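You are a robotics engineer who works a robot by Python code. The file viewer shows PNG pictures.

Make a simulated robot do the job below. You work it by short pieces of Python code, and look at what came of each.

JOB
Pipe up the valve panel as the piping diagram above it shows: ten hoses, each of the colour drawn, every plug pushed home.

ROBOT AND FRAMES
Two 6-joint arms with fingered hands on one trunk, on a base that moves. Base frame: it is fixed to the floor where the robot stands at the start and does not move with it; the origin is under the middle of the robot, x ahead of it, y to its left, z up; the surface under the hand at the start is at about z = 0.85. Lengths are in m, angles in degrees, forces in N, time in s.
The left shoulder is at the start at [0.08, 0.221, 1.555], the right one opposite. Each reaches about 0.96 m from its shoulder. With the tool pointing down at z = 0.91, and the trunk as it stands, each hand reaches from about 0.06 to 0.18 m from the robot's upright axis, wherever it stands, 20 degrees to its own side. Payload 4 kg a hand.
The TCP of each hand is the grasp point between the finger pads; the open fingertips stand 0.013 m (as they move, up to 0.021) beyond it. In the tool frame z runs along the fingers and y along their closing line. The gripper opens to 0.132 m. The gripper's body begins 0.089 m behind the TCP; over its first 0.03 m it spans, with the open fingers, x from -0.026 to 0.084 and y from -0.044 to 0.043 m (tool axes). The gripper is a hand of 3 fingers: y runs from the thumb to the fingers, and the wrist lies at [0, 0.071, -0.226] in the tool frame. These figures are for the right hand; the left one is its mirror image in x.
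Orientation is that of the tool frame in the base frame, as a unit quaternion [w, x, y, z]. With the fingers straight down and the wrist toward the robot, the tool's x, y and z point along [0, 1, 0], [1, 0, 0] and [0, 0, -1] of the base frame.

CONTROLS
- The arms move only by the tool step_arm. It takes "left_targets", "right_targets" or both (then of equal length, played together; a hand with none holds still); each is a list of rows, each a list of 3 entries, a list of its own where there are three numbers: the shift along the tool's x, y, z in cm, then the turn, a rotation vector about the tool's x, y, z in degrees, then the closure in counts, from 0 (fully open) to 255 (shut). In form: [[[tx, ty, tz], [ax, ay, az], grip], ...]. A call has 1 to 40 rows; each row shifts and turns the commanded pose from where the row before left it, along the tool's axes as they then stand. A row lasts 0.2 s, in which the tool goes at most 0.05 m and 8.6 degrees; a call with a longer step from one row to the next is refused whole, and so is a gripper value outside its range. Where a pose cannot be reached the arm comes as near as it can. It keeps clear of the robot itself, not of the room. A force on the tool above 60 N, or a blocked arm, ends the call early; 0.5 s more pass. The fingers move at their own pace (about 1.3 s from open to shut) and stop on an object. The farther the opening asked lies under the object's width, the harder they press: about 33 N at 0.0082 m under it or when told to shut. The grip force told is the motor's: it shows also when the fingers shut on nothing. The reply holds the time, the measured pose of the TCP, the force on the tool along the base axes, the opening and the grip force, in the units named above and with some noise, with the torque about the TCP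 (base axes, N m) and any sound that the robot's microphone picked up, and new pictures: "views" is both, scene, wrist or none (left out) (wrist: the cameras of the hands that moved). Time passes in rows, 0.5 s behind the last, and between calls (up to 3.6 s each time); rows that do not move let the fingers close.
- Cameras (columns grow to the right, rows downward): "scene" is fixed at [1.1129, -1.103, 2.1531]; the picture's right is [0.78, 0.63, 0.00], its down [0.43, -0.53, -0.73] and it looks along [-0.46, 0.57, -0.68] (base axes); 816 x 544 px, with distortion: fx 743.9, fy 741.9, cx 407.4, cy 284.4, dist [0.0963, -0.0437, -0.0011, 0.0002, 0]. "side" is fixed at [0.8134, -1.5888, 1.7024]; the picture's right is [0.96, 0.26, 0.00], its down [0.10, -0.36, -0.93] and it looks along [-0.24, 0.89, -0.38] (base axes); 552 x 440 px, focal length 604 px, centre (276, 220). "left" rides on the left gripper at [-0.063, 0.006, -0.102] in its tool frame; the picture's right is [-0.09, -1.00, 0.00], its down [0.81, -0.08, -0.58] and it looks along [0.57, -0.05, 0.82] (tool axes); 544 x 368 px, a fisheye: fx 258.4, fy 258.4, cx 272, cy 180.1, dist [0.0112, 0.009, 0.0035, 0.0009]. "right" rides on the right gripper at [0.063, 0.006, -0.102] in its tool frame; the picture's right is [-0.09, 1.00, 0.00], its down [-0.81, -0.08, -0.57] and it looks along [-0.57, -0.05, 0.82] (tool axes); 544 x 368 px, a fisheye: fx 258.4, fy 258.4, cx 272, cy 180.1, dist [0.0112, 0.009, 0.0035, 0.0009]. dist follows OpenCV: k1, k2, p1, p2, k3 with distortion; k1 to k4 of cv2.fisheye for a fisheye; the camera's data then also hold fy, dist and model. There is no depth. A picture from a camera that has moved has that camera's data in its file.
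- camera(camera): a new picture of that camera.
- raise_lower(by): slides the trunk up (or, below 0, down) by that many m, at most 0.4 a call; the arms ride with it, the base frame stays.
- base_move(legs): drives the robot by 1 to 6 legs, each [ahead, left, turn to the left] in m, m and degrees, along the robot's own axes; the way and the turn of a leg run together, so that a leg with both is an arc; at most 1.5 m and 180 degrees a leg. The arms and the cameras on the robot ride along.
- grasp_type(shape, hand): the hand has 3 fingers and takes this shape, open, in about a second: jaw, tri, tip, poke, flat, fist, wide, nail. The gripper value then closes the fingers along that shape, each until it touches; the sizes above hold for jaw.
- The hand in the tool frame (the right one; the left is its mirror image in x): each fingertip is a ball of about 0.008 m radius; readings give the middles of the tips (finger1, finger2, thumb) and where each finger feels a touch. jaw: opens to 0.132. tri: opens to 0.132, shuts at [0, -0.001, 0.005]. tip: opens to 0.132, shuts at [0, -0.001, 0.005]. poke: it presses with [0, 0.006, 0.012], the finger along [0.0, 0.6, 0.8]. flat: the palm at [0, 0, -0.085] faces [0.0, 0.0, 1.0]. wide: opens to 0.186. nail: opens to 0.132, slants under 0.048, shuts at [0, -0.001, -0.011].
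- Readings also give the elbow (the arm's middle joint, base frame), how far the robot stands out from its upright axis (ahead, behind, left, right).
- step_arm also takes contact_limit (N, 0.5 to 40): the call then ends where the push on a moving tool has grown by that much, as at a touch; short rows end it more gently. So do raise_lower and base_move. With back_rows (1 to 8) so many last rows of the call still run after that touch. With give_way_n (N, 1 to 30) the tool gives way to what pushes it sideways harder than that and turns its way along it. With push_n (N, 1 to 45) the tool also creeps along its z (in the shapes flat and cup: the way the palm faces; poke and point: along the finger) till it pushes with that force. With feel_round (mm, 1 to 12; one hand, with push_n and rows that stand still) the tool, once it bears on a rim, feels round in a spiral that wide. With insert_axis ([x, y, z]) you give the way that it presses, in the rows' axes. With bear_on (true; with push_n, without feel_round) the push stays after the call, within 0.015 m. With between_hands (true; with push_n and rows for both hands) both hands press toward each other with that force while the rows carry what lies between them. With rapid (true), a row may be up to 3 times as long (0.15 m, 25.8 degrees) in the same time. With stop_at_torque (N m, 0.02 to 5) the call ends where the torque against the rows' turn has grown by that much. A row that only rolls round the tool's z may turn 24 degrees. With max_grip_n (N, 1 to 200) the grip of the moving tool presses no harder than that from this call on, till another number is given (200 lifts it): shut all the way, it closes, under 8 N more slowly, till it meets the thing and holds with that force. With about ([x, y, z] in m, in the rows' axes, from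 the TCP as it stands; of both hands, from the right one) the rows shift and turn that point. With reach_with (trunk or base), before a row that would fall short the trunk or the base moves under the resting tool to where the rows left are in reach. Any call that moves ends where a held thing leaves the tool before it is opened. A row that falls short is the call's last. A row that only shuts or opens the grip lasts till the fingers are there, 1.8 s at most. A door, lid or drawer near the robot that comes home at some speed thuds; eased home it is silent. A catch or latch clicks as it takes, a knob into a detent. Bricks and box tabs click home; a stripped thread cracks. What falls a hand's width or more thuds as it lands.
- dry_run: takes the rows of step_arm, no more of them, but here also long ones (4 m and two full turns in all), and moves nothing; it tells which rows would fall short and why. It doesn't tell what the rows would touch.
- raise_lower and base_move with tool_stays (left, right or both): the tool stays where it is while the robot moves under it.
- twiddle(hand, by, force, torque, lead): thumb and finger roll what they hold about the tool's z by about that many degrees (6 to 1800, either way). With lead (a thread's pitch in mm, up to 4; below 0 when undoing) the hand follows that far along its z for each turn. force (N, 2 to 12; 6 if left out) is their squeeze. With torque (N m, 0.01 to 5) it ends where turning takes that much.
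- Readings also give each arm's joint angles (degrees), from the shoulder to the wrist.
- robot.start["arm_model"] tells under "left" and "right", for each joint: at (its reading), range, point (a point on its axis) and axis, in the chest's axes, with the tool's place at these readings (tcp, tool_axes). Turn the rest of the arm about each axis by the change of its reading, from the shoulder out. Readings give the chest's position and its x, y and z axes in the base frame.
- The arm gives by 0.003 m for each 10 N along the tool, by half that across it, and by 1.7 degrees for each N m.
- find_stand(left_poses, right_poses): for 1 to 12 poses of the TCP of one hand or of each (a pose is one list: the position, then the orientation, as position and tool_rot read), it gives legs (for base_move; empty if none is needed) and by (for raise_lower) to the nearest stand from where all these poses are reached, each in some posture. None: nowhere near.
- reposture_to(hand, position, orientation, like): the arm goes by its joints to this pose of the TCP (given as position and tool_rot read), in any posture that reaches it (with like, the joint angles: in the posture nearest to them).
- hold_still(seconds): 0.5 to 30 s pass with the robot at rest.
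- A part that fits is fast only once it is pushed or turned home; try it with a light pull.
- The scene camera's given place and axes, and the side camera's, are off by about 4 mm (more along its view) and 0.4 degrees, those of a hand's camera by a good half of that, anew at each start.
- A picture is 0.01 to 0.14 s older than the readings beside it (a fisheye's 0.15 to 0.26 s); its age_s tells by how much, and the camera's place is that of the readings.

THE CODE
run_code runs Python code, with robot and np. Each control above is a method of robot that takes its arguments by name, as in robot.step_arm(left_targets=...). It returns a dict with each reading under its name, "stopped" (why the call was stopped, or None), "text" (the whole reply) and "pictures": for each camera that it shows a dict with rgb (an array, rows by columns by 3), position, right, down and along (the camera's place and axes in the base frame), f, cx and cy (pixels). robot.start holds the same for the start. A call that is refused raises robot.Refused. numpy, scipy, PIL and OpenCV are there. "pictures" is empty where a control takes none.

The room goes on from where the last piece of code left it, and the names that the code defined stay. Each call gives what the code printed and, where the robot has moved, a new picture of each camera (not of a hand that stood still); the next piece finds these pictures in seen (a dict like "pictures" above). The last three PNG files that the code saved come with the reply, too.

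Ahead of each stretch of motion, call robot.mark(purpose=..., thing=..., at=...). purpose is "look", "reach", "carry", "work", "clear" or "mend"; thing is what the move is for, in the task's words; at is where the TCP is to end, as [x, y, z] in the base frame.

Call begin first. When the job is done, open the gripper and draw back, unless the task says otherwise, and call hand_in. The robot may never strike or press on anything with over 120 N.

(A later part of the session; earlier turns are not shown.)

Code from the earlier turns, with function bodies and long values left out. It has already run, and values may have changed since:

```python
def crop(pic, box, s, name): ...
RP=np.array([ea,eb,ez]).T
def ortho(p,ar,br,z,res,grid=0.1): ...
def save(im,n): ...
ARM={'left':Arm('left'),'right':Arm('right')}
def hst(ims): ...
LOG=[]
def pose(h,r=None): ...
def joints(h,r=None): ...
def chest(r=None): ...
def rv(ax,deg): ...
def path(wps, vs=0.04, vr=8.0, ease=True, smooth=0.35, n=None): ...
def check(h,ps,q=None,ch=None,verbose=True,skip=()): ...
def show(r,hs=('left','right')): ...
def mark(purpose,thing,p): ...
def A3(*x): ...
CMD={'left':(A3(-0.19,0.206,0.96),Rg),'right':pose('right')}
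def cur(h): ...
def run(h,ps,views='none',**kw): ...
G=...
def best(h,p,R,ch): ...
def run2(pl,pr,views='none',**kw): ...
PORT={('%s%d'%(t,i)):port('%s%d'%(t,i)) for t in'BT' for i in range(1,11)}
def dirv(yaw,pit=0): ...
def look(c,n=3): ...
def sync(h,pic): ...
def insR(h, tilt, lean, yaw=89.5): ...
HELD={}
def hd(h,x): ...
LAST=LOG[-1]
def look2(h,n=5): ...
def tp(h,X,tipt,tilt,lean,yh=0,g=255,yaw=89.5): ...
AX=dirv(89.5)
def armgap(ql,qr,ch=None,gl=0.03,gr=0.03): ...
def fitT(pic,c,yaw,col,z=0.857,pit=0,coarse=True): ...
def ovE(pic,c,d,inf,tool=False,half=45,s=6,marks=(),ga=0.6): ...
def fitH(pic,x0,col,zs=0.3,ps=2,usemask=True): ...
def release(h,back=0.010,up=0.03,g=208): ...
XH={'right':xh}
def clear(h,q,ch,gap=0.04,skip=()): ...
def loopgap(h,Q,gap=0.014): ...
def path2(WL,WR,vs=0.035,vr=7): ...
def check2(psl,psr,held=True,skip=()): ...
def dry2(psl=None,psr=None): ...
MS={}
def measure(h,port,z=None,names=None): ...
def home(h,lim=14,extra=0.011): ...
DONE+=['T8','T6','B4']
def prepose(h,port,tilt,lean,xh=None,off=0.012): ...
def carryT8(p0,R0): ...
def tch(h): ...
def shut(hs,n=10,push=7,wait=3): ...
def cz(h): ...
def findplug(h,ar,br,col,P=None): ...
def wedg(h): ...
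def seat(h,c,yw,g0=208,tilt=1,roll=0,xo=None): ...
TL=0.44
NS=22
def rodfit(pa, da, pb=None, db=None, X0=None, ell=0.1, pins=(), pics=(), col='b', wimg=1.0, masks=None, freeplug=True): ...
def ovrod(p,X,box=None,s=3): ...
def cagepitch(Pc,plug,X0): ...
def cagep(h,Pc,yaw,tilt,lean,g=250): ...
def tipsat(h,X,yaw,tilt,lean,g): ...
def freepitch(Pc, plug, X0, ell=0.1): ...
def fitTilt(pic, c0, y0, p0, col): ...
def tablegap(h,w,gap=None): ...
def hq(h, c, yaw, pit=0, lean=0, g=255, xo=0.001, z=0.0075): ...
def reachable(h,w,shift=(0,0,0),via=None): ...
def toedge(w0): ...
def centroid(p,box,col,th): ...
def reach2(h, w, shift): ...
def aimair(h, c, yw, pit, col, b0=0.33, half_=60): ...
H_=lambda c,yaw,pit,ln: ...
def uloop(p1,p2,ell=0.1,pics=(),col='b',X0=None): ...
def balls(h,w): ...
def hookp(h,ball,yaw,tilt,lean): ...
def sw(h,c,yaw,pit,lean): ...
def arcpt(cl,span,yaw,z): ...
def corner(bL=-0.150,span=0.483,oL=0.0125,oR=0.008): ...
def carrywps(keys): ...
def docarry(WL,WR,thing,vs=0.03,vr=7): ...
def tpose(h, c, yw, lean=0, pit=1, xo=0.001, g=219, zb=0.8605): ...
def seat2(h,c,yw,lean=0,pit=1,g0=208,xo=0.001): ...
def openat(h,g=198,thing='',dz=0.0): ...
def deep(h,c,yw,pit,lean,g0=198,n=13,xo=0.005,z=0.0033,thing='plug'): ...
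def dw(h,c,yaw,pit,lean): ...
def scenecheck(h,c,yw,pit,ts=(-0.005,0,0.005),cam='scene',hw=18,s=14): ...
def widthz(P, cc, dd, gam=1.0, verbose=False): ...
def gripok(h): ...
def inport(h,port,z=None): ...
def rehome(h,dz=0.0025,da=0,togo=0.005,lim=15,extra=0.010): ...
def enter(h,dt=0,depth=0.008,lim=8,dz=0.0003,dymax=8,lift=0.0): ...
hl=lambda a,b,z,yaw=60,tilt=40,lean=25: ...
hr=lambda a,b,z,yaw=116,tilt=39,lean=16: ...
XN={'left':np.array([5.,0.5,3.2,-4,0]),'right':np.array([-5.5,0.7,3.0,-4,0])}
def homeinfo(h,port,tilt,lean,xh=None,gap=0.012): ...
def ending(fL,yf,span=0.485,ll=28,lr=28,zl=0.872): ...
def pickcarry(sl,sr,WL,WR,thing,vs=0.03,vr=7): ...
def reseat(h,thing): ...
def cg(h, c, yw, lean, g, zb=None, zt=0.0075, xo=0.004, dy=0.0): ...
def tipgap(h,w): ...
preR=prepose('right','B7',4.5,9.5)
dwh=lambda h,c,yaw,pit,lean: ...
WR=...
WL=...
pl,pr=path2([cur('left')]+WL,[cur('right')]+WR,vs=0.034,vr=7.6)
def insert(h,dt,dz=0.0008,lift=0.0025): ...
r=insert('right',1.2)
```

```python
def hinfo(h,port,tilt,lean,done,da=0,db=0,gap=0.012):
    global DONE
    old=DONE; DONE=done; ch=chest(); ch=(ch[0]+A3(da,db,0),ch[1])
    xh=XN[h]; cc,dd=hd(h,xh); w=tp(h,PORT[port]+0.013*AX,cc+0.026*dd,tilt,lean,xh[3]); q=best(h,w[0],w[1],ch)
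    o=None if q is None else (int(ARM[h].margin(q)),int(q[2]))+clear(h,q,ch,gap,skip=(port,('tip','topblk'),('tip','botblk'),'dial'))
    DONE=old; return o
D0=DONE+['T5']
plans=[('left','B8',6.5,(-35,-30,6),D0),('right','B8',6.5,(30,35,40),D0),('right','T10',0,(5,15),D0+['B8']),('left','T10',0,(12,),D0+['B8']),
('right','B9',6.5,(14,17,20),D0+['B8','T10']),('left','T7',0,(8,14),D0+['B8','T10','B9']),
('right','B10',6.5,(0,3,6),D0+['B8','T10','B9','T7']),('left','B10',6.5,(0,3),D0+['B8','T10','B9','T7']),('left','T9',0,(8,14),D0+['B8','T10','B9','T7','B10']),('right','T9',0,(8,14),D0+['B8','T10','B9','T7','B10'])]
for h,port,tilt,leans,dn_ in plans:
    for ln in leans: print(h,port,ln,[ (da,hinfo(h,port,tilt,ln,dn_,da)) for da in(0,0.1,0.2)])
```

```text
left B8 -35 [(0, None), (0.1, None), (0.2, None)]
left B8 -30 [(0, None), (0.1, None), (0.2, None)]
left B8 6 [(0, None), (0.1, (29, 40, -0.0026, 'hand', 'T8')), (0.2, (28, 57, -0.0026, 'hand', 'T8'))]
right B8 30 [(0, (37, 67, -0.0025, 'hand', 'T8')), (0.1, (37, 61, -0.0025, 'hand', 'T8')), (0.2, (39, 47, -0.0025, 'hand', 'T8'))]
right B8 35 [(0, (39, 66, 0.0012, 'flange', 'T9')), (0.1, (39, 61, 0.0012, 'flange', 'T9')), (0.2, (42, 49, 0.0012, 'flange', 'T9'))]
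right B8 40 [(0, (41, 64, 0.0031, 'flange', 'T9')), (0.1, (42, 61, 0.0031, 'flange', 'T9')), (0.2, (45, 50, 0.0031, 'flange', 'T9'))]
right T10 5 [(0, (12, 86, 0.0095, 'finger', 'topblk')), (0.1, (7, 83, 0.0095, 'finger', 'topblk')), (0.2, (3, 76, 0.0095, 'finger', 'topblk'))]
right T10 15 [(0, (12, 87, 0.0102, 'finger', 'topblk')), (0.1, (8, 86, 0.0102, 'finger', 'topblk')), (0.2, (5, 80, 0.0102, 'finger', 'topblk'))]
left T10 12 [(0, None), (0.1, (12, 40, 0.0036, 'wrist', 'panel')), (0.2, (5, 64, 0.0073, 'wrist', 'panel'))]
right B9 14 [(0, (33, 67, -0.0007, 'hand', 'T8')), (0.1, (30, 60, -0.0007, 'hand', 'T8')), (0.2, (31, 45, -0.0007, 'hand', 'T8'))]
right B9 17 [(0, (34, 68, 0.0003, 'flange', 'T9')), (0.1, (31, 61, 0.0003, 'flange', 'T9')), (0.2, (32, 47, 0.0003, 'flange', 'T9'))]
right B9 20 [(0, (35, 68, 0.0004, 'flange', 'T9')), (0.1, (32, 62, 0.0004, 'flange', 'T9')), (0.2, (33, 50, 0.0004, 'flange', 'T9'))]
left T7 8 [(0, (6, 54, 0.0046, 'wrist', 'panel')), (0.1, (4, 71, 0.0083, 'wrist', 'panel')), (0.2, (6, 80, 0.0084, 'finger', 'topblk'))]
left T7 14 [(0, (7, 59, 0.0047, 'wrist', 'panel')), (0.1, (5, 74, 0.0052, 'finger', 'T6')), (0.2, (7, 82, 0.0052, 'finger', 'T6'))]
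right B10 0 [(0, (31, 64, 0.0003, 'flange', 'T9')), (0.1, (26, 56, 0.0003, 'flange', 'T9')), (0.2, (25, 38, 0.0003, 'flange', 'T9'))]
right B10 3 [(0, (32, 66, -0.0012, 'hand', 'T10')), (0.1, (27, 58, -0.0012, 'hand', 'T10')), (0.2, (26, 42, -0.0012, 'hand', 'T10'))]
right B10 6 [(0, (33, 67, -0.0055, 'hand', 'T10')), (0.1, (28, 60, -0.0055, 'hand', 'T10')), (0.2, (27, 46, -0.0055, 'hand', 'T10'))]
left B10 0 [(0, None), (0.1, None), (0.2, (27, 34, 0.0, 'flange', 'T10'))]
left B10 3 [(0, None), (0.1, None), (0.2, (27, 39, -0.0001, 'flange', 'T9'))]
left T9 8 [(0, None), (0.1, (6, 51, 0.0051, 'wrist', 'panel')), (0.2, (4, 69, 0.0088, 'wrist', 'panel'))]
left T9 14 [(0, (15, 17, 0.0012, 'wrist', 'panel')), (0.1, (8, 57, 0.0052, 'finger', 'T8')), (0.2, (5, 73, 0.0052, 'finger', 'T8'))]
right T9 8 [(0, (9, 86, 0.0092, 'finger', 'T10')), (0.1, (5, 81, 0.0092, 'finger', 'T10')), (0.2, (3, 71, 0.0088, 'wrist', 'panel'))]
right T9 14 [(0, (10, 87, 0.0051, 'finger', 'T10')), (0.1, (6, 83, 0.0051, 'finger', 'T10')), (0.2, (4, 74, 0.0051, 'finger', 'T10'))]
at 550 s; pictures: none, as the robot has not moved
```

```python
print(np.round(uloop('B4','T6',0.125)[::2],3).tolist())
for L_ in LOG:
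    if 'clock' not in L_: continue
    s=''
    for h in('left','right'):
        if L_.get(h+'_shape') not in('jaw',None):
            t=L_.get(h+'_touch'); s+=' %s %s gap %.1f gf %.0f z %.3f tz %s |'%(h[0],L_[h+'_shape'],L_[h+'_finger_gap']*1000,L_[h+'_grasp_force'],L_[h+'_position'][2],None if not t else [None if x is None else (round(x[0]*1000),round(x[2]*1000)) for x in t])
    if s or (L_.get('stopped') and 'left the tool' in L_['stopped']): print(L_['clock'],s,(L_.get('stopped') or '')[:62],L_.get('heard') or '')
```

```text
[[-0.072, -0.078, 0.933], [-0.071, -0.117, 0.926], [-0.066, -0.155, 0.915], [-0.052, -0.192, 0.909], [-0.029, -0.223, 0.917], [-0.002, -0.24, 0.941], [0.019, -0.237, 0.974], [0.031, -0.218, 1.007], [0.033, -0.189, 1.034], [0.03, -0.155, 1.055], [0.025, -0.118, 1.068], [0.023, -0.078, 1.074]]
22.3  l nail gap 130.7 gf 0 z 1.342 tz None |  
25.7  l nail gap 27.1 gf 0 z 0.888 tz None |  
27.1  l nail gap 27.1 gf 0 z 0.860 tz None |  
29.4  l nail gap 27.4 gf 0 z 0.848 tz [None, None, (-2, 0)] | stopped in row 9 (left hand): the force on the tool changed by 
30.3  l nail gap 25.6 gf 0 z 0.849 tz [None, None, (0, -1)] |  
32.9  l nail gap 11.5 gf 8 z 0.846 tz [(-10, -12), (9, -11), (-1, -10)] |  
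34.3  l nail gap 11.5 gf 8 z 0.870 tz [(-11, -12), (9, -11), (0, -12)] |  
37.3  l nail gap 11.5 gf 8 z 0.949 tz [(-11, -12), (10, -10), (0, -13)] |  
45.3  l nail gap 11.5 gf 7 z 0.949 tz [(-11, -12), (9, -11), (0, -13)] |  
48.8  l nail gap 8.0 gf 10 z 1.119 tz [(-8, -12), None, (-3, -13)] |  
54.6  l nail gap 1.9 gf 12 z 1.119 tz [(-9, -10), None, (-2, -12)] |  
59.5  l nail gap 1.8 gf 12 z 1.119 tz [(-10, -9), None, (-3, -13)] |  
68.4  l nail gap 1.8 gf 12 z 1.120 tz [(-10, -9), None, (-3, -12)] |  
80.5  l nail gap 1.8 gf 12 z 1.385 tz [(-10, -9), None, (-3, -12)] |  
87.5  l nail gap 3.7 gf 5 z 1.385 tz [(-11, -11), None, (-4, -12)] |  
89.6  l nail gap 0.0 gf 8 z 1.385 tz None | stopped in row 4 (left hand): the held thing left the tool; th thud
95.3  l nail gap 35.8 gf 0 z 1.062 tz None |  
102.9  l nail gap 35.8 gf 0 z 1.062 tz None |  
106.0  l nail gap 35.8 gf 0 z 0.996 tz None |  
107.2  l nail gap 35.8 gf 0 z 0.996 tz None |  
108.8  l nail gap 35.8 gf 0 z 0.993 tz None | stopped in row 6 (right hand): the force on the tool changed b 
111.3  l nail gap 35.8 gf 0 z 0.994 tz None |  
113.6  l nail gap 35.8 gf 0 z 0.994 tz None | stopped in row 8 (right hand): the force on the tool changed b 
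116.8  l nail gap 35.8 gf 0 z 0.994 tz None |  
118.6  l nail gap 35.8 gf 0 z 0.994 tz None |  
119.5  l nail gap 35.8 gf 0 z 0.994 tz None |  
121.6  l nail gap 35.8 gf 0 z 0.994 tz None |  
123.1  l nail gap 35.8 gf 0 z 0.994 tz None |  
124.7  l nail gap 35.8 gf 0 z 0.994 tz None | stopped in row 6 (right hand): the force on the tool changed b 
126.0  l nail gap 35.8 gf 0 z 0.994 tz None |  
127.9  l nail gap 35.8 gf 0 z 0.994 tz None |  
129.7  l nail gap 35.8 gf 0 z 0.994 tz None |  
136.9  l nail gap 35.8 gf 0 z 0.994 tz None |  
138.9  l nail gap 35.8 gf 0 z 0.994 tz None |  
142.4  l nail gap 35.8 gf 0 z 0.994 tz None |  
143.6  l nail gap 35.8 gf 0 z 1.024 tz None |  
146.6  l nail gap 30.1 gf 0 z 0.879 tz None |  
148.4  l nail gap 29.2 gf 0 z 0.850 tz [None, None, (-4, -1)] |  
151.4  l nail gap 11.0 gf 8 z 0.849 tz [(-11, -12), (10, -8), (0, -12)] |  
152.7  l nail gap 10.9 gf 8 z 0.873 tz [(-11, -12), (11, -10), (0, -11)] |  
156.6  l nail gap 8.6 gf 9 z 1.064 tz [(-11, -5), (10, -6), (0, -10)] |  
158.1  l nail gap 8.6 gf 8 z 1.069 tz [(-11, -5), (10, -6), (1, -10)] |  
160.1  l nail gap 8.3 gf 8 z 1.068 tz [(-7, -5), (9, -6), (1, -9)] | stopped in row 8 (left hand): the force on the tool changed by 
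162.5  l nail gap 3.2 gf 14 z 1.070 tz [None, (9, -4), (5, -2)] |  
166.5  l nail gap 0.8 gf 14 z 1.070 tz [None, (8, -4), (4, -3)] |  
168.1  l nail gap 0.8 gf 14 z 1.070 tz [None, (8, -4), (5, -3)] |  
169.5  l nail gap 0.8 gf 14 z 1.070 tz [None, (8, -4), (4, -4)] |  
170.6  l nail gap 0.0 gf 14 z 1.070 tz [None, (8, -4), (3, -3)] |  
174.7  l nail gap 43.8 gf 0 z 1.115 tz None |  
247.7  stopped in row 9 (right hand): the held thing left the tool; t thud
290.2  stopped in row 11 (right hand): the held thing left the tool;  thud
306.5  stopped in row 3 (right hand): the held thing left the tool; t thud
435.0  stopped in row 10 (left hand): the held thing left the tool; t 
509.7  stopped in row 7 (right hand): the held thing left the tool; t 
517.8  stopped in row 13 (right hand): the held thing left the tool;
at 550 s; pictures: none, as the robot has not moved
```

```python
for L_ in LOG:
    if L_.get('clock') in(25.7,29.4,30.3,32.9,34.3,146.6,148.4,151.4,152.7): print(L_['clock'],np.round(np.array(L_['left_fingertips'])*1000,1).tolist(),L_['left_finger_gap'],np.round(pose('left',L_)[0],4),L_['left_contact_force'],L_.get('left_touch'))
h='left'; Pg=look2(h,7); xh,inf=fitH(Pg,[4.9,0.3,4.3,0,-1],'b',ps=3); print(np.round(xh,1),inf['bloom'],inf['rms']); XH[h]=xh; HELD[h]=hd(h,xh); save(ovE(Pg,*HELD[h],inf,True,half=50,s=6),'a.png')
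preL=prepose('left','T5',0,17); print(homeinfo('left','T5',0,17,xh))
relR,wpR=release('right',back=0.014,up=0.024,g=214)
hovR=(A3(0.232,-0.205,0.93),insR('right',-6,9,0),205)
WRp=wpR+[(A3(0.074,-0.18,0.968),insR('right',8,11,93),222),(A3(0.083,-0.285,0.985),insR('right',8,15,86),222),(A3(0.17,-0.335,0.985),insR('right',6,22,50),215),(A3(0.245,-0.27,0.955),insR('right',0,16,12),208),hovR]
psr=relR+path(WRp,vs=0.036,vr=7.5)
WLp=[cur('left'),dw('left',(-0.115,-0.305,1.06),116,10,35),dw('left',(-0.048,-0.19,1.085),96,10,30),(preL[0]-0.022*AX+A3(0,0,0.001),rv(A3(1,0,0),3)@preL[1],255),preL]
psl=[cur('left')]*11+path(WLp,vs=0.03,vr=7)
ol,orr=check2(psl,psr,held=False,skip=('B7','T5')); ok=dry2(psl,psr); print(np.round(ol['m']),np.round(orr['m'])); print([loopgap('left',[q])[0] for q in ol['Q']]); print([loopgap('right',[q],0.018)[0] for q in orr['Q']],[c[0] for c in orr['C']])
```

```text
25.7 [[-12.8, 22.1, -10.3], [12.5, 21.0, -11.7], [-0.1, -23.0, -12.1]] 0.0271 [-0.2046  0.2519  0.8885] [0.9, 0.0, -1.0] None
29.4 [[-12.8, 22.1, -10.3], [12.5, 21.0, -11.7], [-0.1, -23.0, -12.1]] 0.0274 [-0.2048  0.2536  0.8483] [-1.0, -0.2, 1.0] [None, None, [-0.0015, -0.0217, -0.0003]]
30.3 [[-12.8, 22.1, -10.3], [12.5, 21.0, -11.7], [0.2, -22.1, -12.0]] 0.0256 [-0.2013  0.253   0.8494] [-0.8, 0.8, 2.1] [None, None, [-0.0001, -0.0211, -0.0013]]
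32.9 [[-12.1, 12.4, -10.7], [11.6, 13.1, -10.8], [-0.3, -13.9, -12.7]] 0.0115 [-0.2002  0.2542  0.8463] [0.6, 0.3, 3.7] [[-0.0105, 0.0073, -0.0123], [0.0092, 0.0072, -0.0114], [-0.0007, -0.0084, -0.0101]]
34.3 [[-12.1, 12.4, -10.7], [11.6, 13.1, -10.8], [-0.3, -13.9, -12.7]] 0.0115 [-0.2005  0.2506  0.8699] [0.8, 0.2, -0.1] [[-0.0112, 0.0072, -0.0115], [0.0089, 0.0067, -0.0111], [-0.0004, -0.0074, -0.0121]]
146.6 [[-11.3, 23.7, -11.0], [11.7, 23.1, -10.7], [-0.3, -23.7, -11.5]] 0.0301 [-0.3203 -0.1596  0.879 ] [-0.6, -0.5, -1.4] None
148.4 [[-11.9, 22.5, -12.1], [11.3, 21.5, -11.4], [-0.3, -23.7, -11.5]] 0.0292 [-0.3191 -0.1582  0.85  ] [-0.7, -0.4, 0.2] [None, None, [-0.0044, -0.023, -0.0007]]
151.4 [[-11.5, 13.3, -11.3], [12.2, 12.5, -10.2], [0.1, -12.6, -12.5]] 0.011 [-0.3184 -0.1595  0.8492] [0.0, 0.2, 2.2] [[-0.0109, 0.0074, -0.0123], [0.0101, 0.0073, -0.008], [0.0004, -0.0067, -0.0117]]
152.7 [[-11.5, 13.3, -11.3], [12.2, 12.5, -10.2], [0.1, -12.6, -12.5]] 0.0109 [-0.3191 -0.1631  0.8731] [-0.3, -0.1, -0.4] [[-0.0112, 0.0064, -0.0116], [0.0107, 0.0075, -0.0097], [0.0002, -0.0075, -0.0112]]
[ 4.8  0.2  4.3 -4.  -5.8] 0.28 0.31
(7, (0.0073, 'finger', 'topblk'), (0.03, 'finger', 'h6'))
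left n 25 ikerr 0.0000 margin 3.6@21 [ -24.   11.  101.  -21. -111.  -74.] maxstep 9 clear 0.024 finger-T6@24 end [ -23.   23.   82.  -24. -110.  -79.]
right n 24 ikerr 0.0000 margin -4.2@23 [   7.    3.   84.    2. -119.   -9.] maxstep 9 clear -0.007 flange-T7@0 end [   7.    3.   84.    2. -119.   -9.]
arms ((np.float64(0.144), 'wrist', 'wrist'), 10) loops (0.028, 'finger', 'h6', 24, array([ 0.023, -0.078,  1.074])) (-0.005, 'finger', 'h6', 7, array([ 0.038, -0.202,  1.019]))
left row max 2.8 cm 5.2 deg; right row max 3.5 cm 7.2 deg; 
dry: right hand would fall short: row 22, 23 (row 22: joint 5 at its end (1 is at the shoulder); short by 0.03 m and 6.0 degrees; no clear posture reaches the last pose from here; it does with the base -0.071 m ahead and 0.071 to the left; it does with the tool turned by [15.0, 3.0, 1.0] degrees about the base axes; with reach_with the robot looks for a place from which the rows are in reach)
left fingertips at the last pose, as now bent (base frame): [[0.457, -0.261, 1.077], [0.472, -0.242, 1.078], [0.444, -0.236, 1.071]]
right fingertips at the last pose, as now bent (base frame): [[0.61, -0.473, 0.929], [0.63, -0.486, 0.926], [0.607, -0.5, 0.926]]
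[16. 16. 16. 16. 16. 16. 16. 16. 16. 16. 16. 16. 15. 14. 14. 11.  9.  7.  6.  5.  4.  4.  4.  4.  5.] [31. 31. 31. 29. 25. 22. 19. 16. 13. 11. 10.  9.  9.  9. 10. 10.  7.  5.  3.  1. -1. -3. -4. -4.]
[0.129, 0.129, 0.129, 0.129, 0.129, 0.129, 0.129, 0.129, 0.129, 0.129, 0.129, 0.129, 0.131, 0.138, 0.149, 0.141, 0.127, 0.112, 0.094, 0.076, 0.061, 0.046, 0.033, 0.028, 0.028]
[0.01, 0.01, 0.01, 0.003, 0.002, 0.002, 0.001, -0.005, 0.001, 0.022, 0.048, 0.052, 0.055, 0.065, 0.08, 0.091, 0.088, 0.084, 0.083, 0.086, 0.091, 0.066, 0.042, 0.032] [-0.0068, -0.0068, -0.0068, -0.0013, 0.0008, 0.0258, 0.0595, 0.0941, 0.1287, 0.1639, 0.1947, 0.197, 0.1959, 0.1883, 0.1766, 0.1658, 0.1553, 0.1437, 0.1319, 0.1214, 0.1144, 0.1255, 0.1022, 0.0881]
at 550 s; pictures: scene, side, a.png
```

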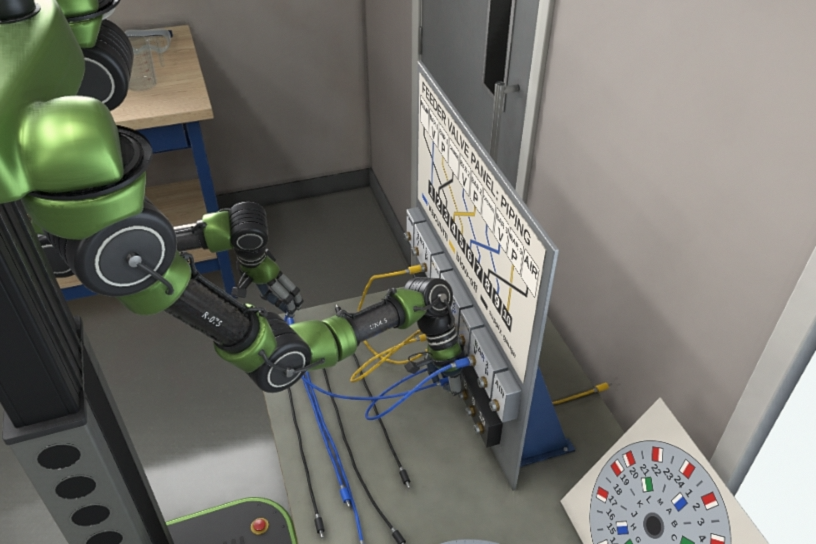

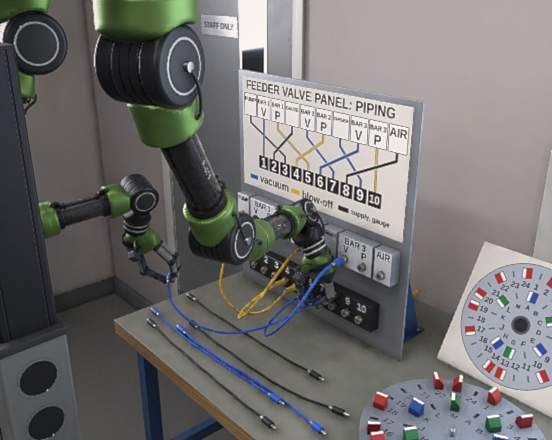

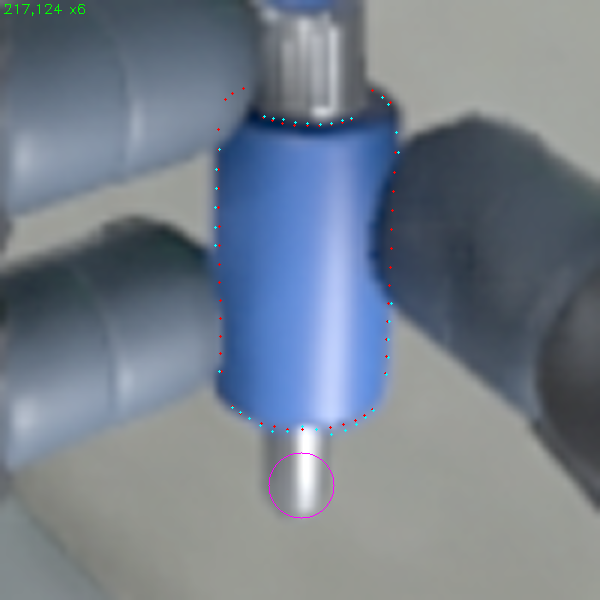

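```python
hovR=(A3(0.238,-0.215,0.905),insR('right',-5,12,0),150)
WRp=wpR+[(A3(0.0755,-0.18,0.966),insR('right',8,11,93),226),(A3(0.083,-0.285,0.985),insR('right',8,15,86),226),(A3(0.17,-0.335,0.98),insR('right',6,22,50),205),(A3(0.245,-0.27,0.935),insR('right',0,17,12),170),hovR]
psr=relR+path(WRp,vs=0.036,vr=7.5)
ol,orr=check2(psl,psr,held=False,skip=('B7','T5','T7')); ok=dry2(psl,psr); print(np.round(orr['m']))
if ok and orr['margin']>0.5:
    mark('clear','blue hose seated in port 7',WRp[3][0]); r=run2(psl[:11],psr[:11]); print(r['stopped'],r['right_contact_force'])
    if not r['stopped']:
        mark('carry','blue hose to BAR 2 V; right hand to the black hose',preL[0]); r=run2(psl[11:],psr[11:],views='wrist'); show(r); tch('left'); print(wedg('left'))
```

```text
left n 25 ikerr 0.0000 margin 3.6@21 [ -24.   11.  101.  -21. -111.  -74.] maxstep 9 clear 0.024 finger-T6@24 end [ -23.   23.   82.  -24. -110.  -79.]
right n 24 ikerr 0.0000 margin 2.2@22 [   8.   -2.   87.   -1. -113.  -11.] maxstep 8 clear -0.001 hand-T8@3 end [   8.    0.   84.    1. -113.   -9.]
arms ((np.float64(0.143), 'wrist', 'wrist'), 10) loops (0.028, 'finger', 'h6', 24, array([ 0.023, -0.078,  1.074])) (-0.004, 'finger', 'h6', 7, array([ 0.038, -0.202,  1.019]))
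left row max 2.8 cm 5.2 deg; right row max 3.4 cm 7.1 deg; 
dry: every row is in reach
[31. 31. 31. 29. 25. 22. 19. 16. 14. 12. 10. 10.  9. 10. 10. 11.  9.  8.  6.  5.  4.  2.  2.  2.]
None [0.0, -0.6, -0.5]
left p [-0.036  -0.0824  1.0773] F [-0.3063 -0.0785  0.7   ] M [0.0222 0.0024 0.02  ] gap 0.014 gf 12.9 q [ -22.7   22.5   84.2  -24.1 -111.   -79.9]
right p [ 0.2391 -0.2156  0.9049] F [-0.0486  0.4446  0.6   ] M [-0.0114 -0.0192  0.01  ] gap 0.0537 gf 0.1 q [   7.7   -1.    85.8    0.6 -112.1   -9.2]
t 557.3 chest [-0.005  -0.6437  1.5853] {'stopped': None, 'left_touch': [[-0.0085, 0.0081, 0.0057], [0.0113, 0.0071, 0.0048], [0.0012, -0.0063, 0.0052]], "left joints allow a turn about the tool's z of": [90.0, 0.0], "right joints allow a turn about the tool's z of": [180.0, -160.0]}
left gap 14.0 gf 12.9 tips [[12.8, 5.8], [13.0, 3.7], [-12.5, 2.3]] d [[3.9, -4.7, -0.1], [0.2, -5.9, 1.1], [1.0, 6.2, 2.9]]  
14.86926558304651
at 557 s; pictures: scene, right, left, side
```

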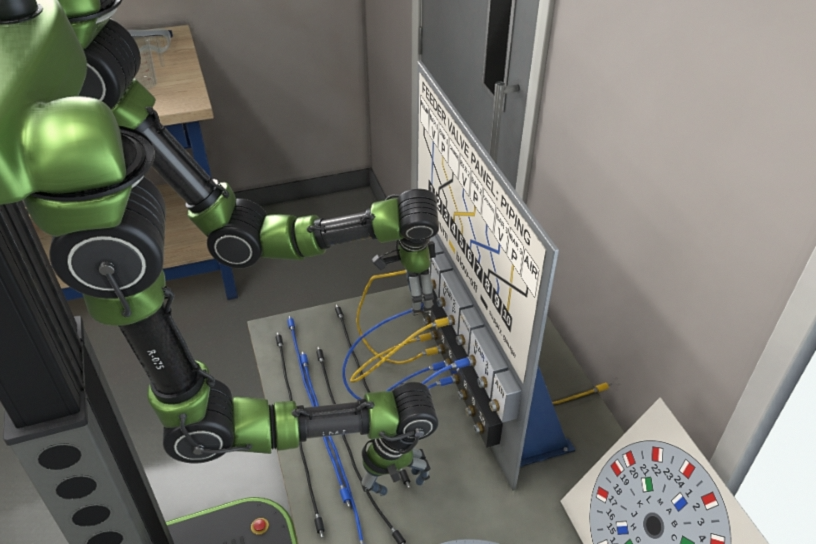

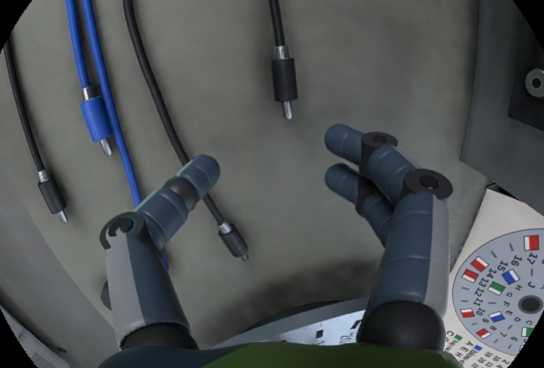

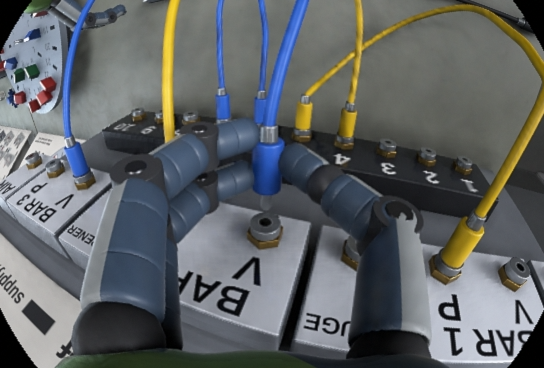

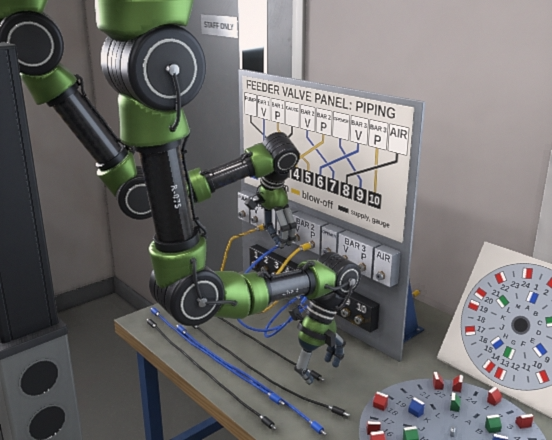

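```python
e=measure('left','T5',z=5.0)
```

```text
pnp [-0.1  1.7 -2.3] [-0.11  0.17  0.11] sd [0.4 0.4 0.3] {'B2': (0.2, 0.0), 'B3': (0.4, 0.0), 'B8': (-0.0, -0.0), 'T2': (-0.2, -0.3), 'T5': (-0.2, 0.1)}
held [ 4.6  0.5  4.9 -1.8 -2.8] bloom 1.03 rms 0.41 hole [-0.1  0.  -0.1] tip-hole [  0.8 -10.   -1.7] yaw 88.3 pitch 3.2 tilt -0.2
at 557 s; pictures: a.png
```

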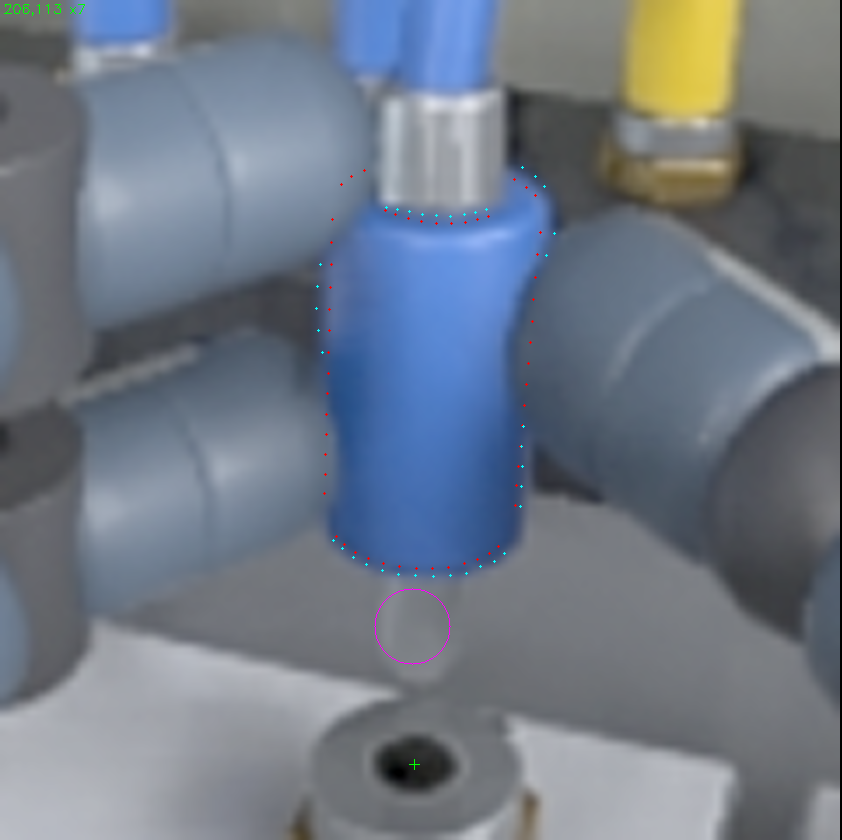

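```python
r=insert('left',0,dz=-0.0002,lift=0.0035)
```

```text
enter: depth 6.8 F [ 0.2 -0.8 -0.2] M [0.   0.01 0.  ] stopped thud
left gap 0.0 gf 10.8 tips [[5.1, 4.6], [6.8, 5.2], [-7.1, 3.8]] d [None, None, None] thud stopped in row 8 (left hand): the held thing left the tool; the commanded pose is now the measured one
home: depth 15.7 F [ 0.  -8.   1.9] M [ 0.06 -0.01 -0.04] stopped HEARD None
left gap 0.0 gf 20.0 touch None [None, None, None]
rehome: depth 15.9 F [ 0.1 -9.1 -0.3] M [ 0.02  0.01 -0.03] stopped HEARD None
left gap 0.0 gf 20.0 tips [[2.0, 3.0], [1.9, 2.8], [-1.9, 0.4]] d [None, None, None]  stopped in row 8 (left hand): the force on the tool changed by as much as was asked; the commanded pose now lies on the row's line, as far along as the tool got
['T3', 'B5', 'B6', 'T8', 'B4', 'T6', 'B7']
at 564 s; pictures: scene, left, side
```

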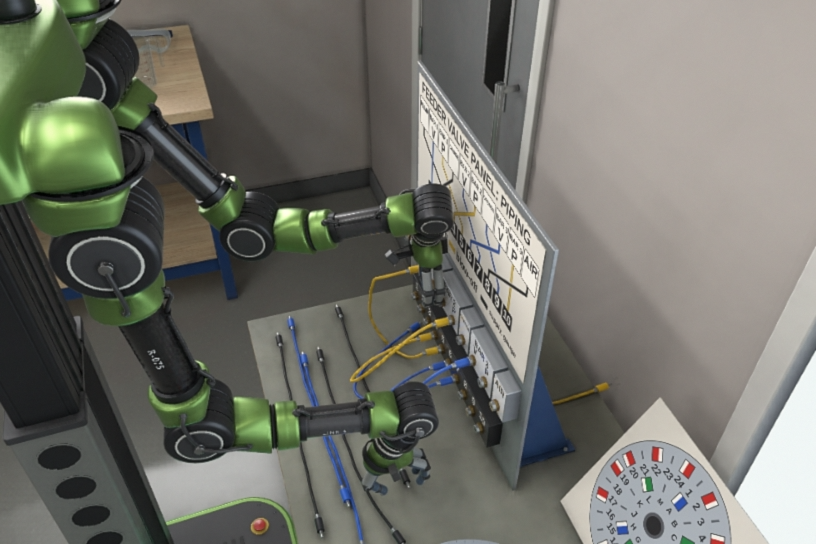

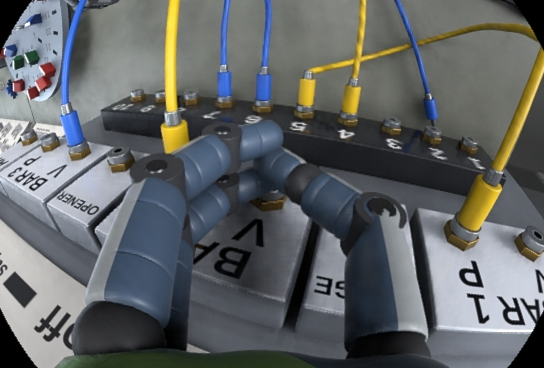

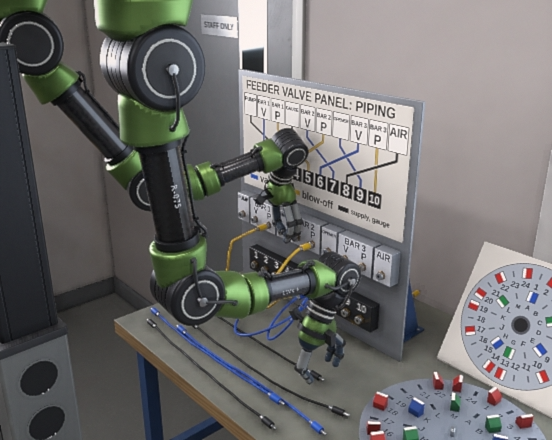

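```python
def insert(h,dt,dz=0.0008,lift=0.0025):
    r=enter(h,dt=dt,dz=dz,lift=lift)
    if MS[h]['got']>0.0035 and gripok(h):
        r=home(h)
        if MS[h]['port'] not in DONE and gripok(h):
            F=np.array(r[h+'_contact_force'])@RP
            if abs(F[2])>1.2 and MS[h]['got']>0.006 and abs((np.array(r[h+'_moment'])@RP)[0])<0.25: r=rehome(h,0.0025*np.sign(F[2]),float(np.clip(F[0]*0.0005,-0.001,0.001)),lim=14)
    print(DONE); return r
PL=look2('left',5); sync('left',PL); PR=look2('right',5); S1=look('scene',7); D1=look('side',7)
save(ortho(PL,(-0.30,0.1),(-0.22,0.02),0.857,0.0004,0.02),'a.png'); crop(S1,(335,260,480,430),6,'b.png'); crop(D1,(200,240,340,370),7,'c.png')
```

```text
at 564 s; pictures: a.png, b.png, c.png
```

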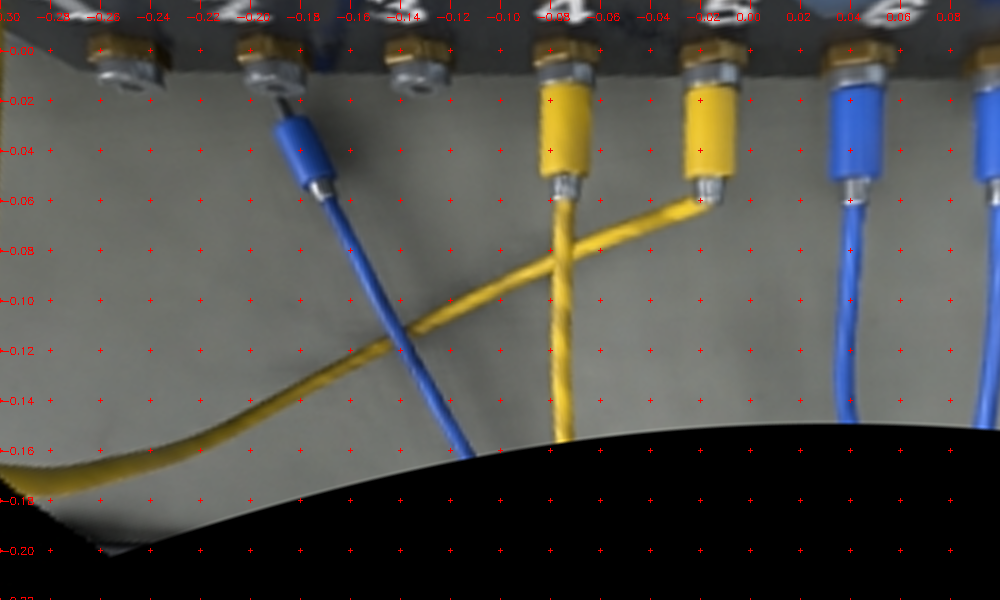

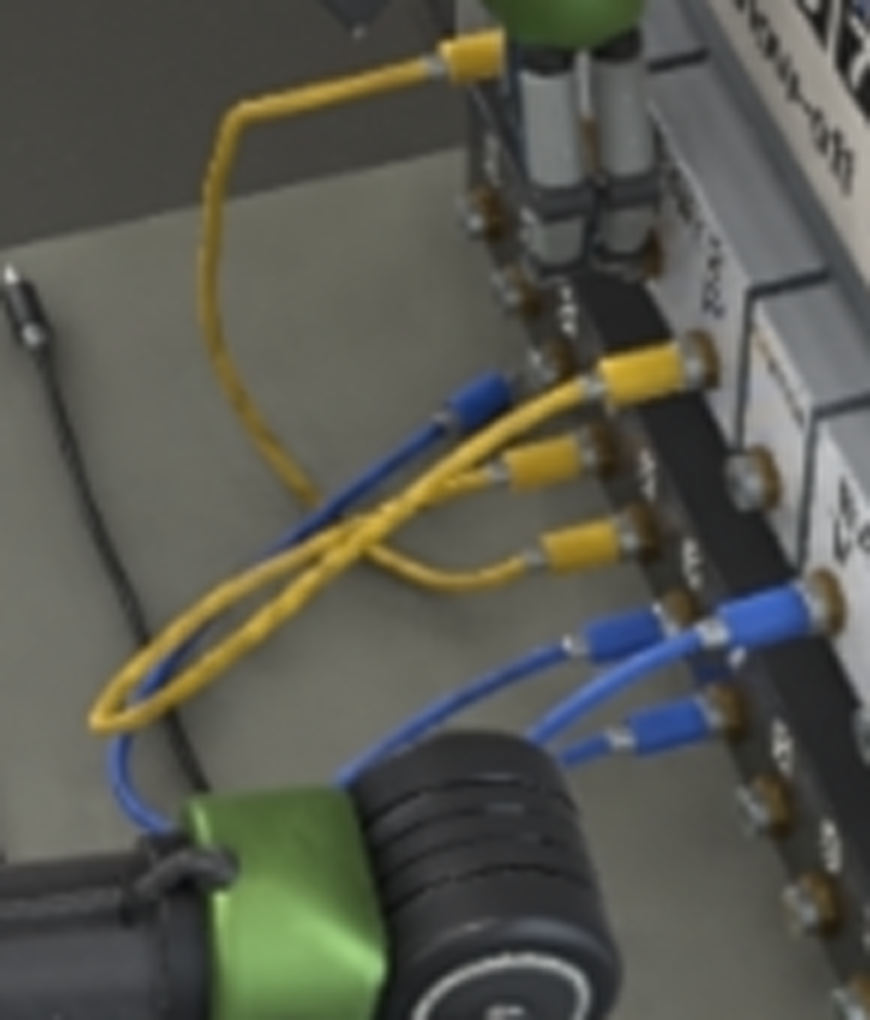

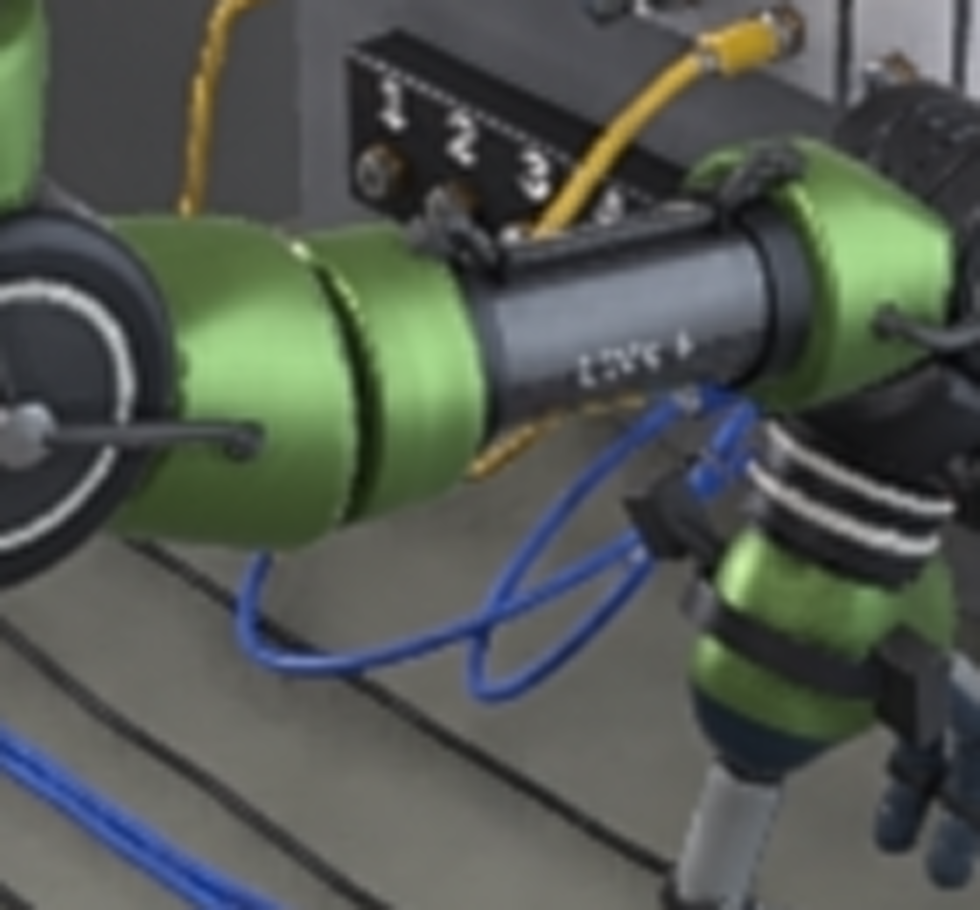

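```python
cP,yP,inf=fitT(PL,A3(-0.178,-0.038,0.857),117,'b'); print(cP,yP,inf['rms'])
A_=PORT['B7']-0.036*AX; B_=cP-0.023*dirv(yP)
X0=np.array([A_,A3(0.055,-0.15,0.922),A3(0.02,-0.22,0.905),A3(-0.04,-0.235,0.888),A3(-0.10,-0.18,0.872),A3(-0.135,-0.12,0.864),B_])
X5=rodfit(A_,-AX,B_,-dirv(yP),X0,ell=0.125,pics=(S1,D1,PL),col='b',wimg=0.6); print(np.round(X5,3))
save(hst([ovrod(S1,X5,s=5),ovrod(D1,X5,s=5)]),'a.png'); print(TL,NS)
save(G(PR['rgb'],0.8),'b.png')
```

```text
[-0.1785 -0.0411  0.857 ] 116.52236818162777 0.27
[[ 0.06  -0.079  0.933]
 [ 0.061 -0.099  0.931]
 [ 0.061 -0.118  0.926]
 [ 0.061 -0.137  0.921]
 [ 0.058 -0.157  0.916]
 [ 0.054 -0.175  0.911]
 [ 0.046 -0.193  0.906]
 [ 0.035 -0.209  0.901]
 [ 0.021 -0.222  0.896]
 [ 0.004 -0.231  0.891]
 [-0.015 -0.234  0.886]
 [-0.034 -0.23   0.88 ]
 [-0.051 -0.221  0.876]
 [-0.067 -0.208  0.872]
 [-0.081 -0.194  0.869]
 [-0.094 -0.18   0.867]
 [-0.107 -0.164  0.866]
 [-0.118 -0.148  0.865]
 [-0.129 -0.131  0.863]
 [-0.139 -0.114  0.861]
 [-0.149 -0.097  0.859]
 [-0.159 -0.079  0.858]
 [-0.168 -0.062  0.857]]
0.44 22
at 564 s; pictures: a.png, b.png
```

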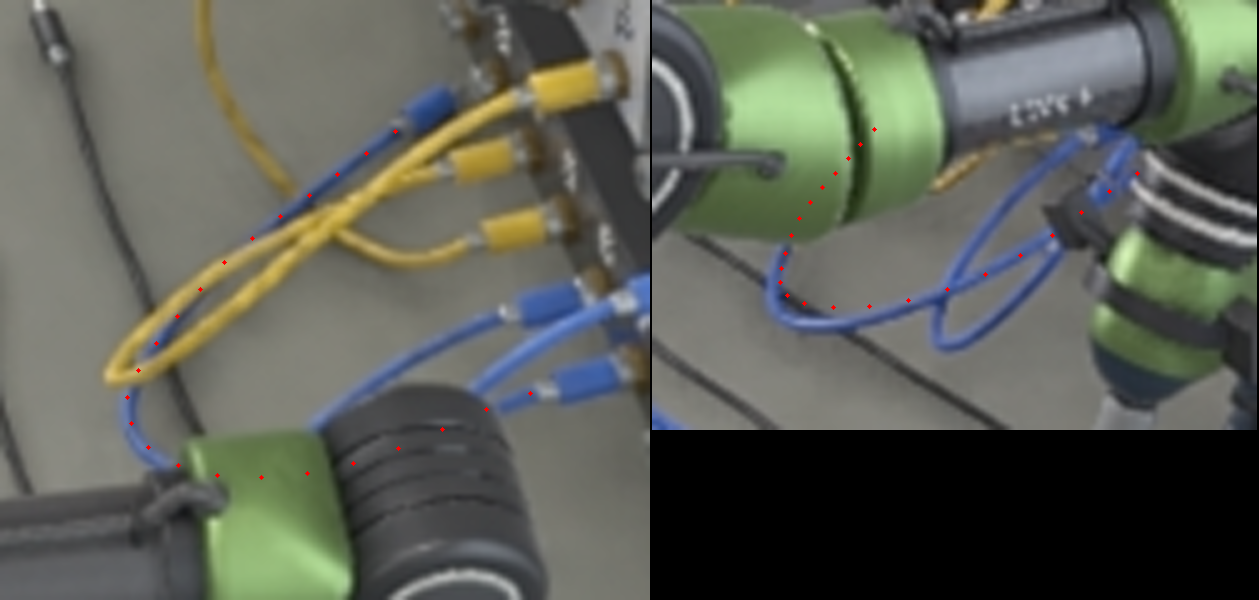

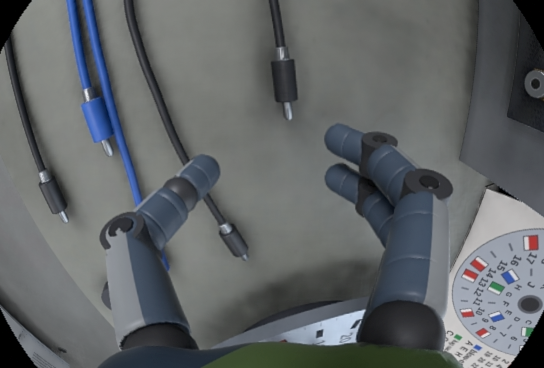

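```python
h='left'; p,R=pose(h)[0],CMD[h][1]; F=np.array(LAST[h+'_contact_force'])@RP; CMD[h]=(p-F*0.00035,R)
def ey(X,yaw,lean,g,zt=-0.006,pit=0): R=hq('left',A3(0,0,0),yaw,pit,lean)[1]; return (np.array(X,float)-R@A3(0,0,zt),R,g)
apex=A3(-0.012,-0.239,0.879); e0=ey(apex,180,38,218)
pre=(e0[0]+A3(0,-0.042,0.036),e0[1],212)
wps=[cur(h),(p-AX*0.035+A3(0,0,0.008),insR(h,6,22,92),250),(A3(-0.055,-0.22,1.08),insR(h,8,34,108),235),(A3(-0.05,-0.315,1.0),insR(h,3,38,150),220),pre]
ps=path(wps,vs=0.036,vr=7.5); o=check(h,ps,skip=('T5',)); print(np.round(o['m']),loopgap(h,o['Q'],0.02)); print(min(armgap(q,joints('right')) for q in o['Q'])); dry2(ps,None)
for nm,w in(('apex',e0),('out',ey((-0.015,-0.355,0.925),190,36,250)),('mid',ey((-0.13,-0.385,0.95),222,32,250)),('end',ey((-0.185,-0.405,0.875),230,28,250)),('deep',hq(h,A3(-0.205,-0.43,0.856),230,-4,30,200,0.005,0.0035))):
    q=best(h,w[0],w[1],chest()); print(nm,None if q is None else (np.round(q),int(ARM[h].margin(q)),clear(h,q,chest(),0.018),loopgap(h,[q],0.018)[:3],armgap(q,joints('right')),reachable(h,w,via=wps[2:]),tipgap(h,w)))
```

```text
left n 17 ikerr 0.0000 margin 1.0@3 [ -22.    8.  105.  -16. -114.  -63.] maxstep 11 clear 0.011 finger-topblk@0 end [-46. -11.  94.   1. -85.  46.]
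[ 5.  3.  2.  1.  1.  3.  4.  6.  9. 11. 14. 17. 20. 23. 27. 29. 30.] (0.012, 'finger', 'h6', 16, array([-0.007, -0.239,  0.943]))
(np.float64(0.123), 'cam', 'cam')
dry: every row is in reach
apex (array([-41.,  -5.,  82.,   1., -79.,  40.]), 36, (0.0646, 'hand', 'table'), (-0.006, 'finger', 'h6'), (np.float64(0.11), 'cam', 'cam'), 'ok', array([30.8, 30.8, 10.8]))
out (array([-58., -16., 101.,   4., -86.,  67.]), 28, (0.1131, 'hand', 'table'), (0.083, 'finger', 'h6'), (np.float64(0.094), 'wrist', 'elbow'), 'ok', array([74. , 74. , 59.2]))
mid (array([-44., -28., 114.,   8., -87.,  85.]), 28, (0.1432, 'hand', 'table'), (0.141, 'cam', 'h6'), (np.float64(0.167), 'wrist', 'elbow'), 'ok', array([97.8, 97.8, 84.6]))
end (array([-29., -30., 103.,  12., -75.,  74.]), 35, (0.0746, 'hand', 'table'), (0.152, 'cam', 'h6'), (np.float64(0.216), 'shoulder', 'shoulder'), 'ok', array([21.6, 21.6, 10.1]))
deep (array([-30., -36., 103.,  12., -66.,  74.]), 30, (0.0744, 'hand', 'table'), (0.185, 'cam', 'h6'), (np.float64(0.216), 'shoulder', 'shoulder'), 'ok', array([15.6, 17.2, 15.6]))
at 564 s; pictures: scene, side
```

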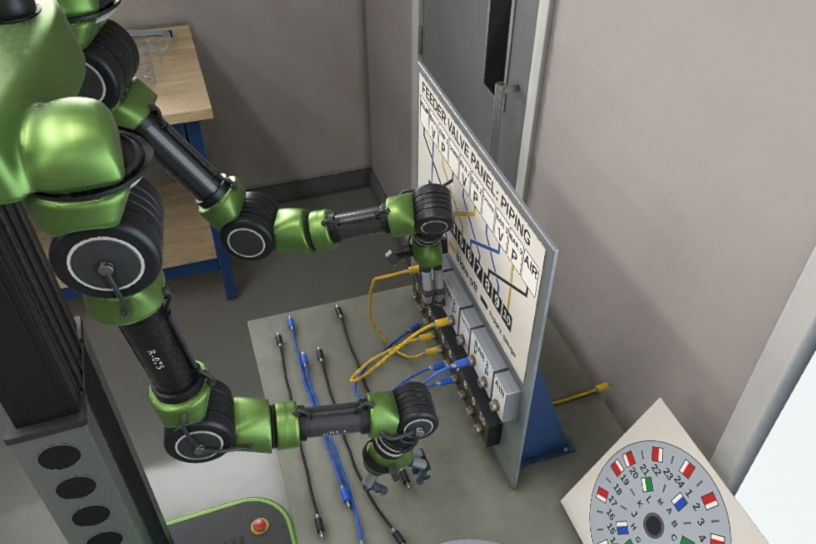

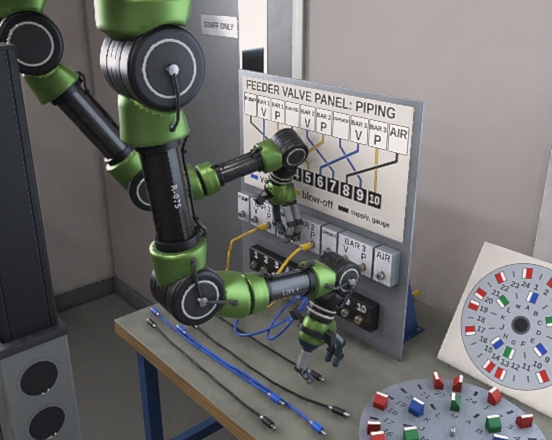

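```python
mark('mend','blue hose whose plug fell: reach for its bend',e0[0]); r=run('left',ps,views='wrist'); show(r,('left',))
```

```text
left p [-0.0102 -0.2769  0.9069] F [-0.5286 -0.1027 -0.6   ] M [ 0.0174  0.0469 -0.03  ] gap 0.0215 gf 0.1 q [-47.3 -10.8  93.5   1.  -83.6  47.1]
t 568.4 chest [-0.0054 -0.6449  1.5846] {'stopped': None, "left joints allow a turn about the tool's z of": [240.0, -90.0]}
at 568 s; pictures: scene, left, side
```

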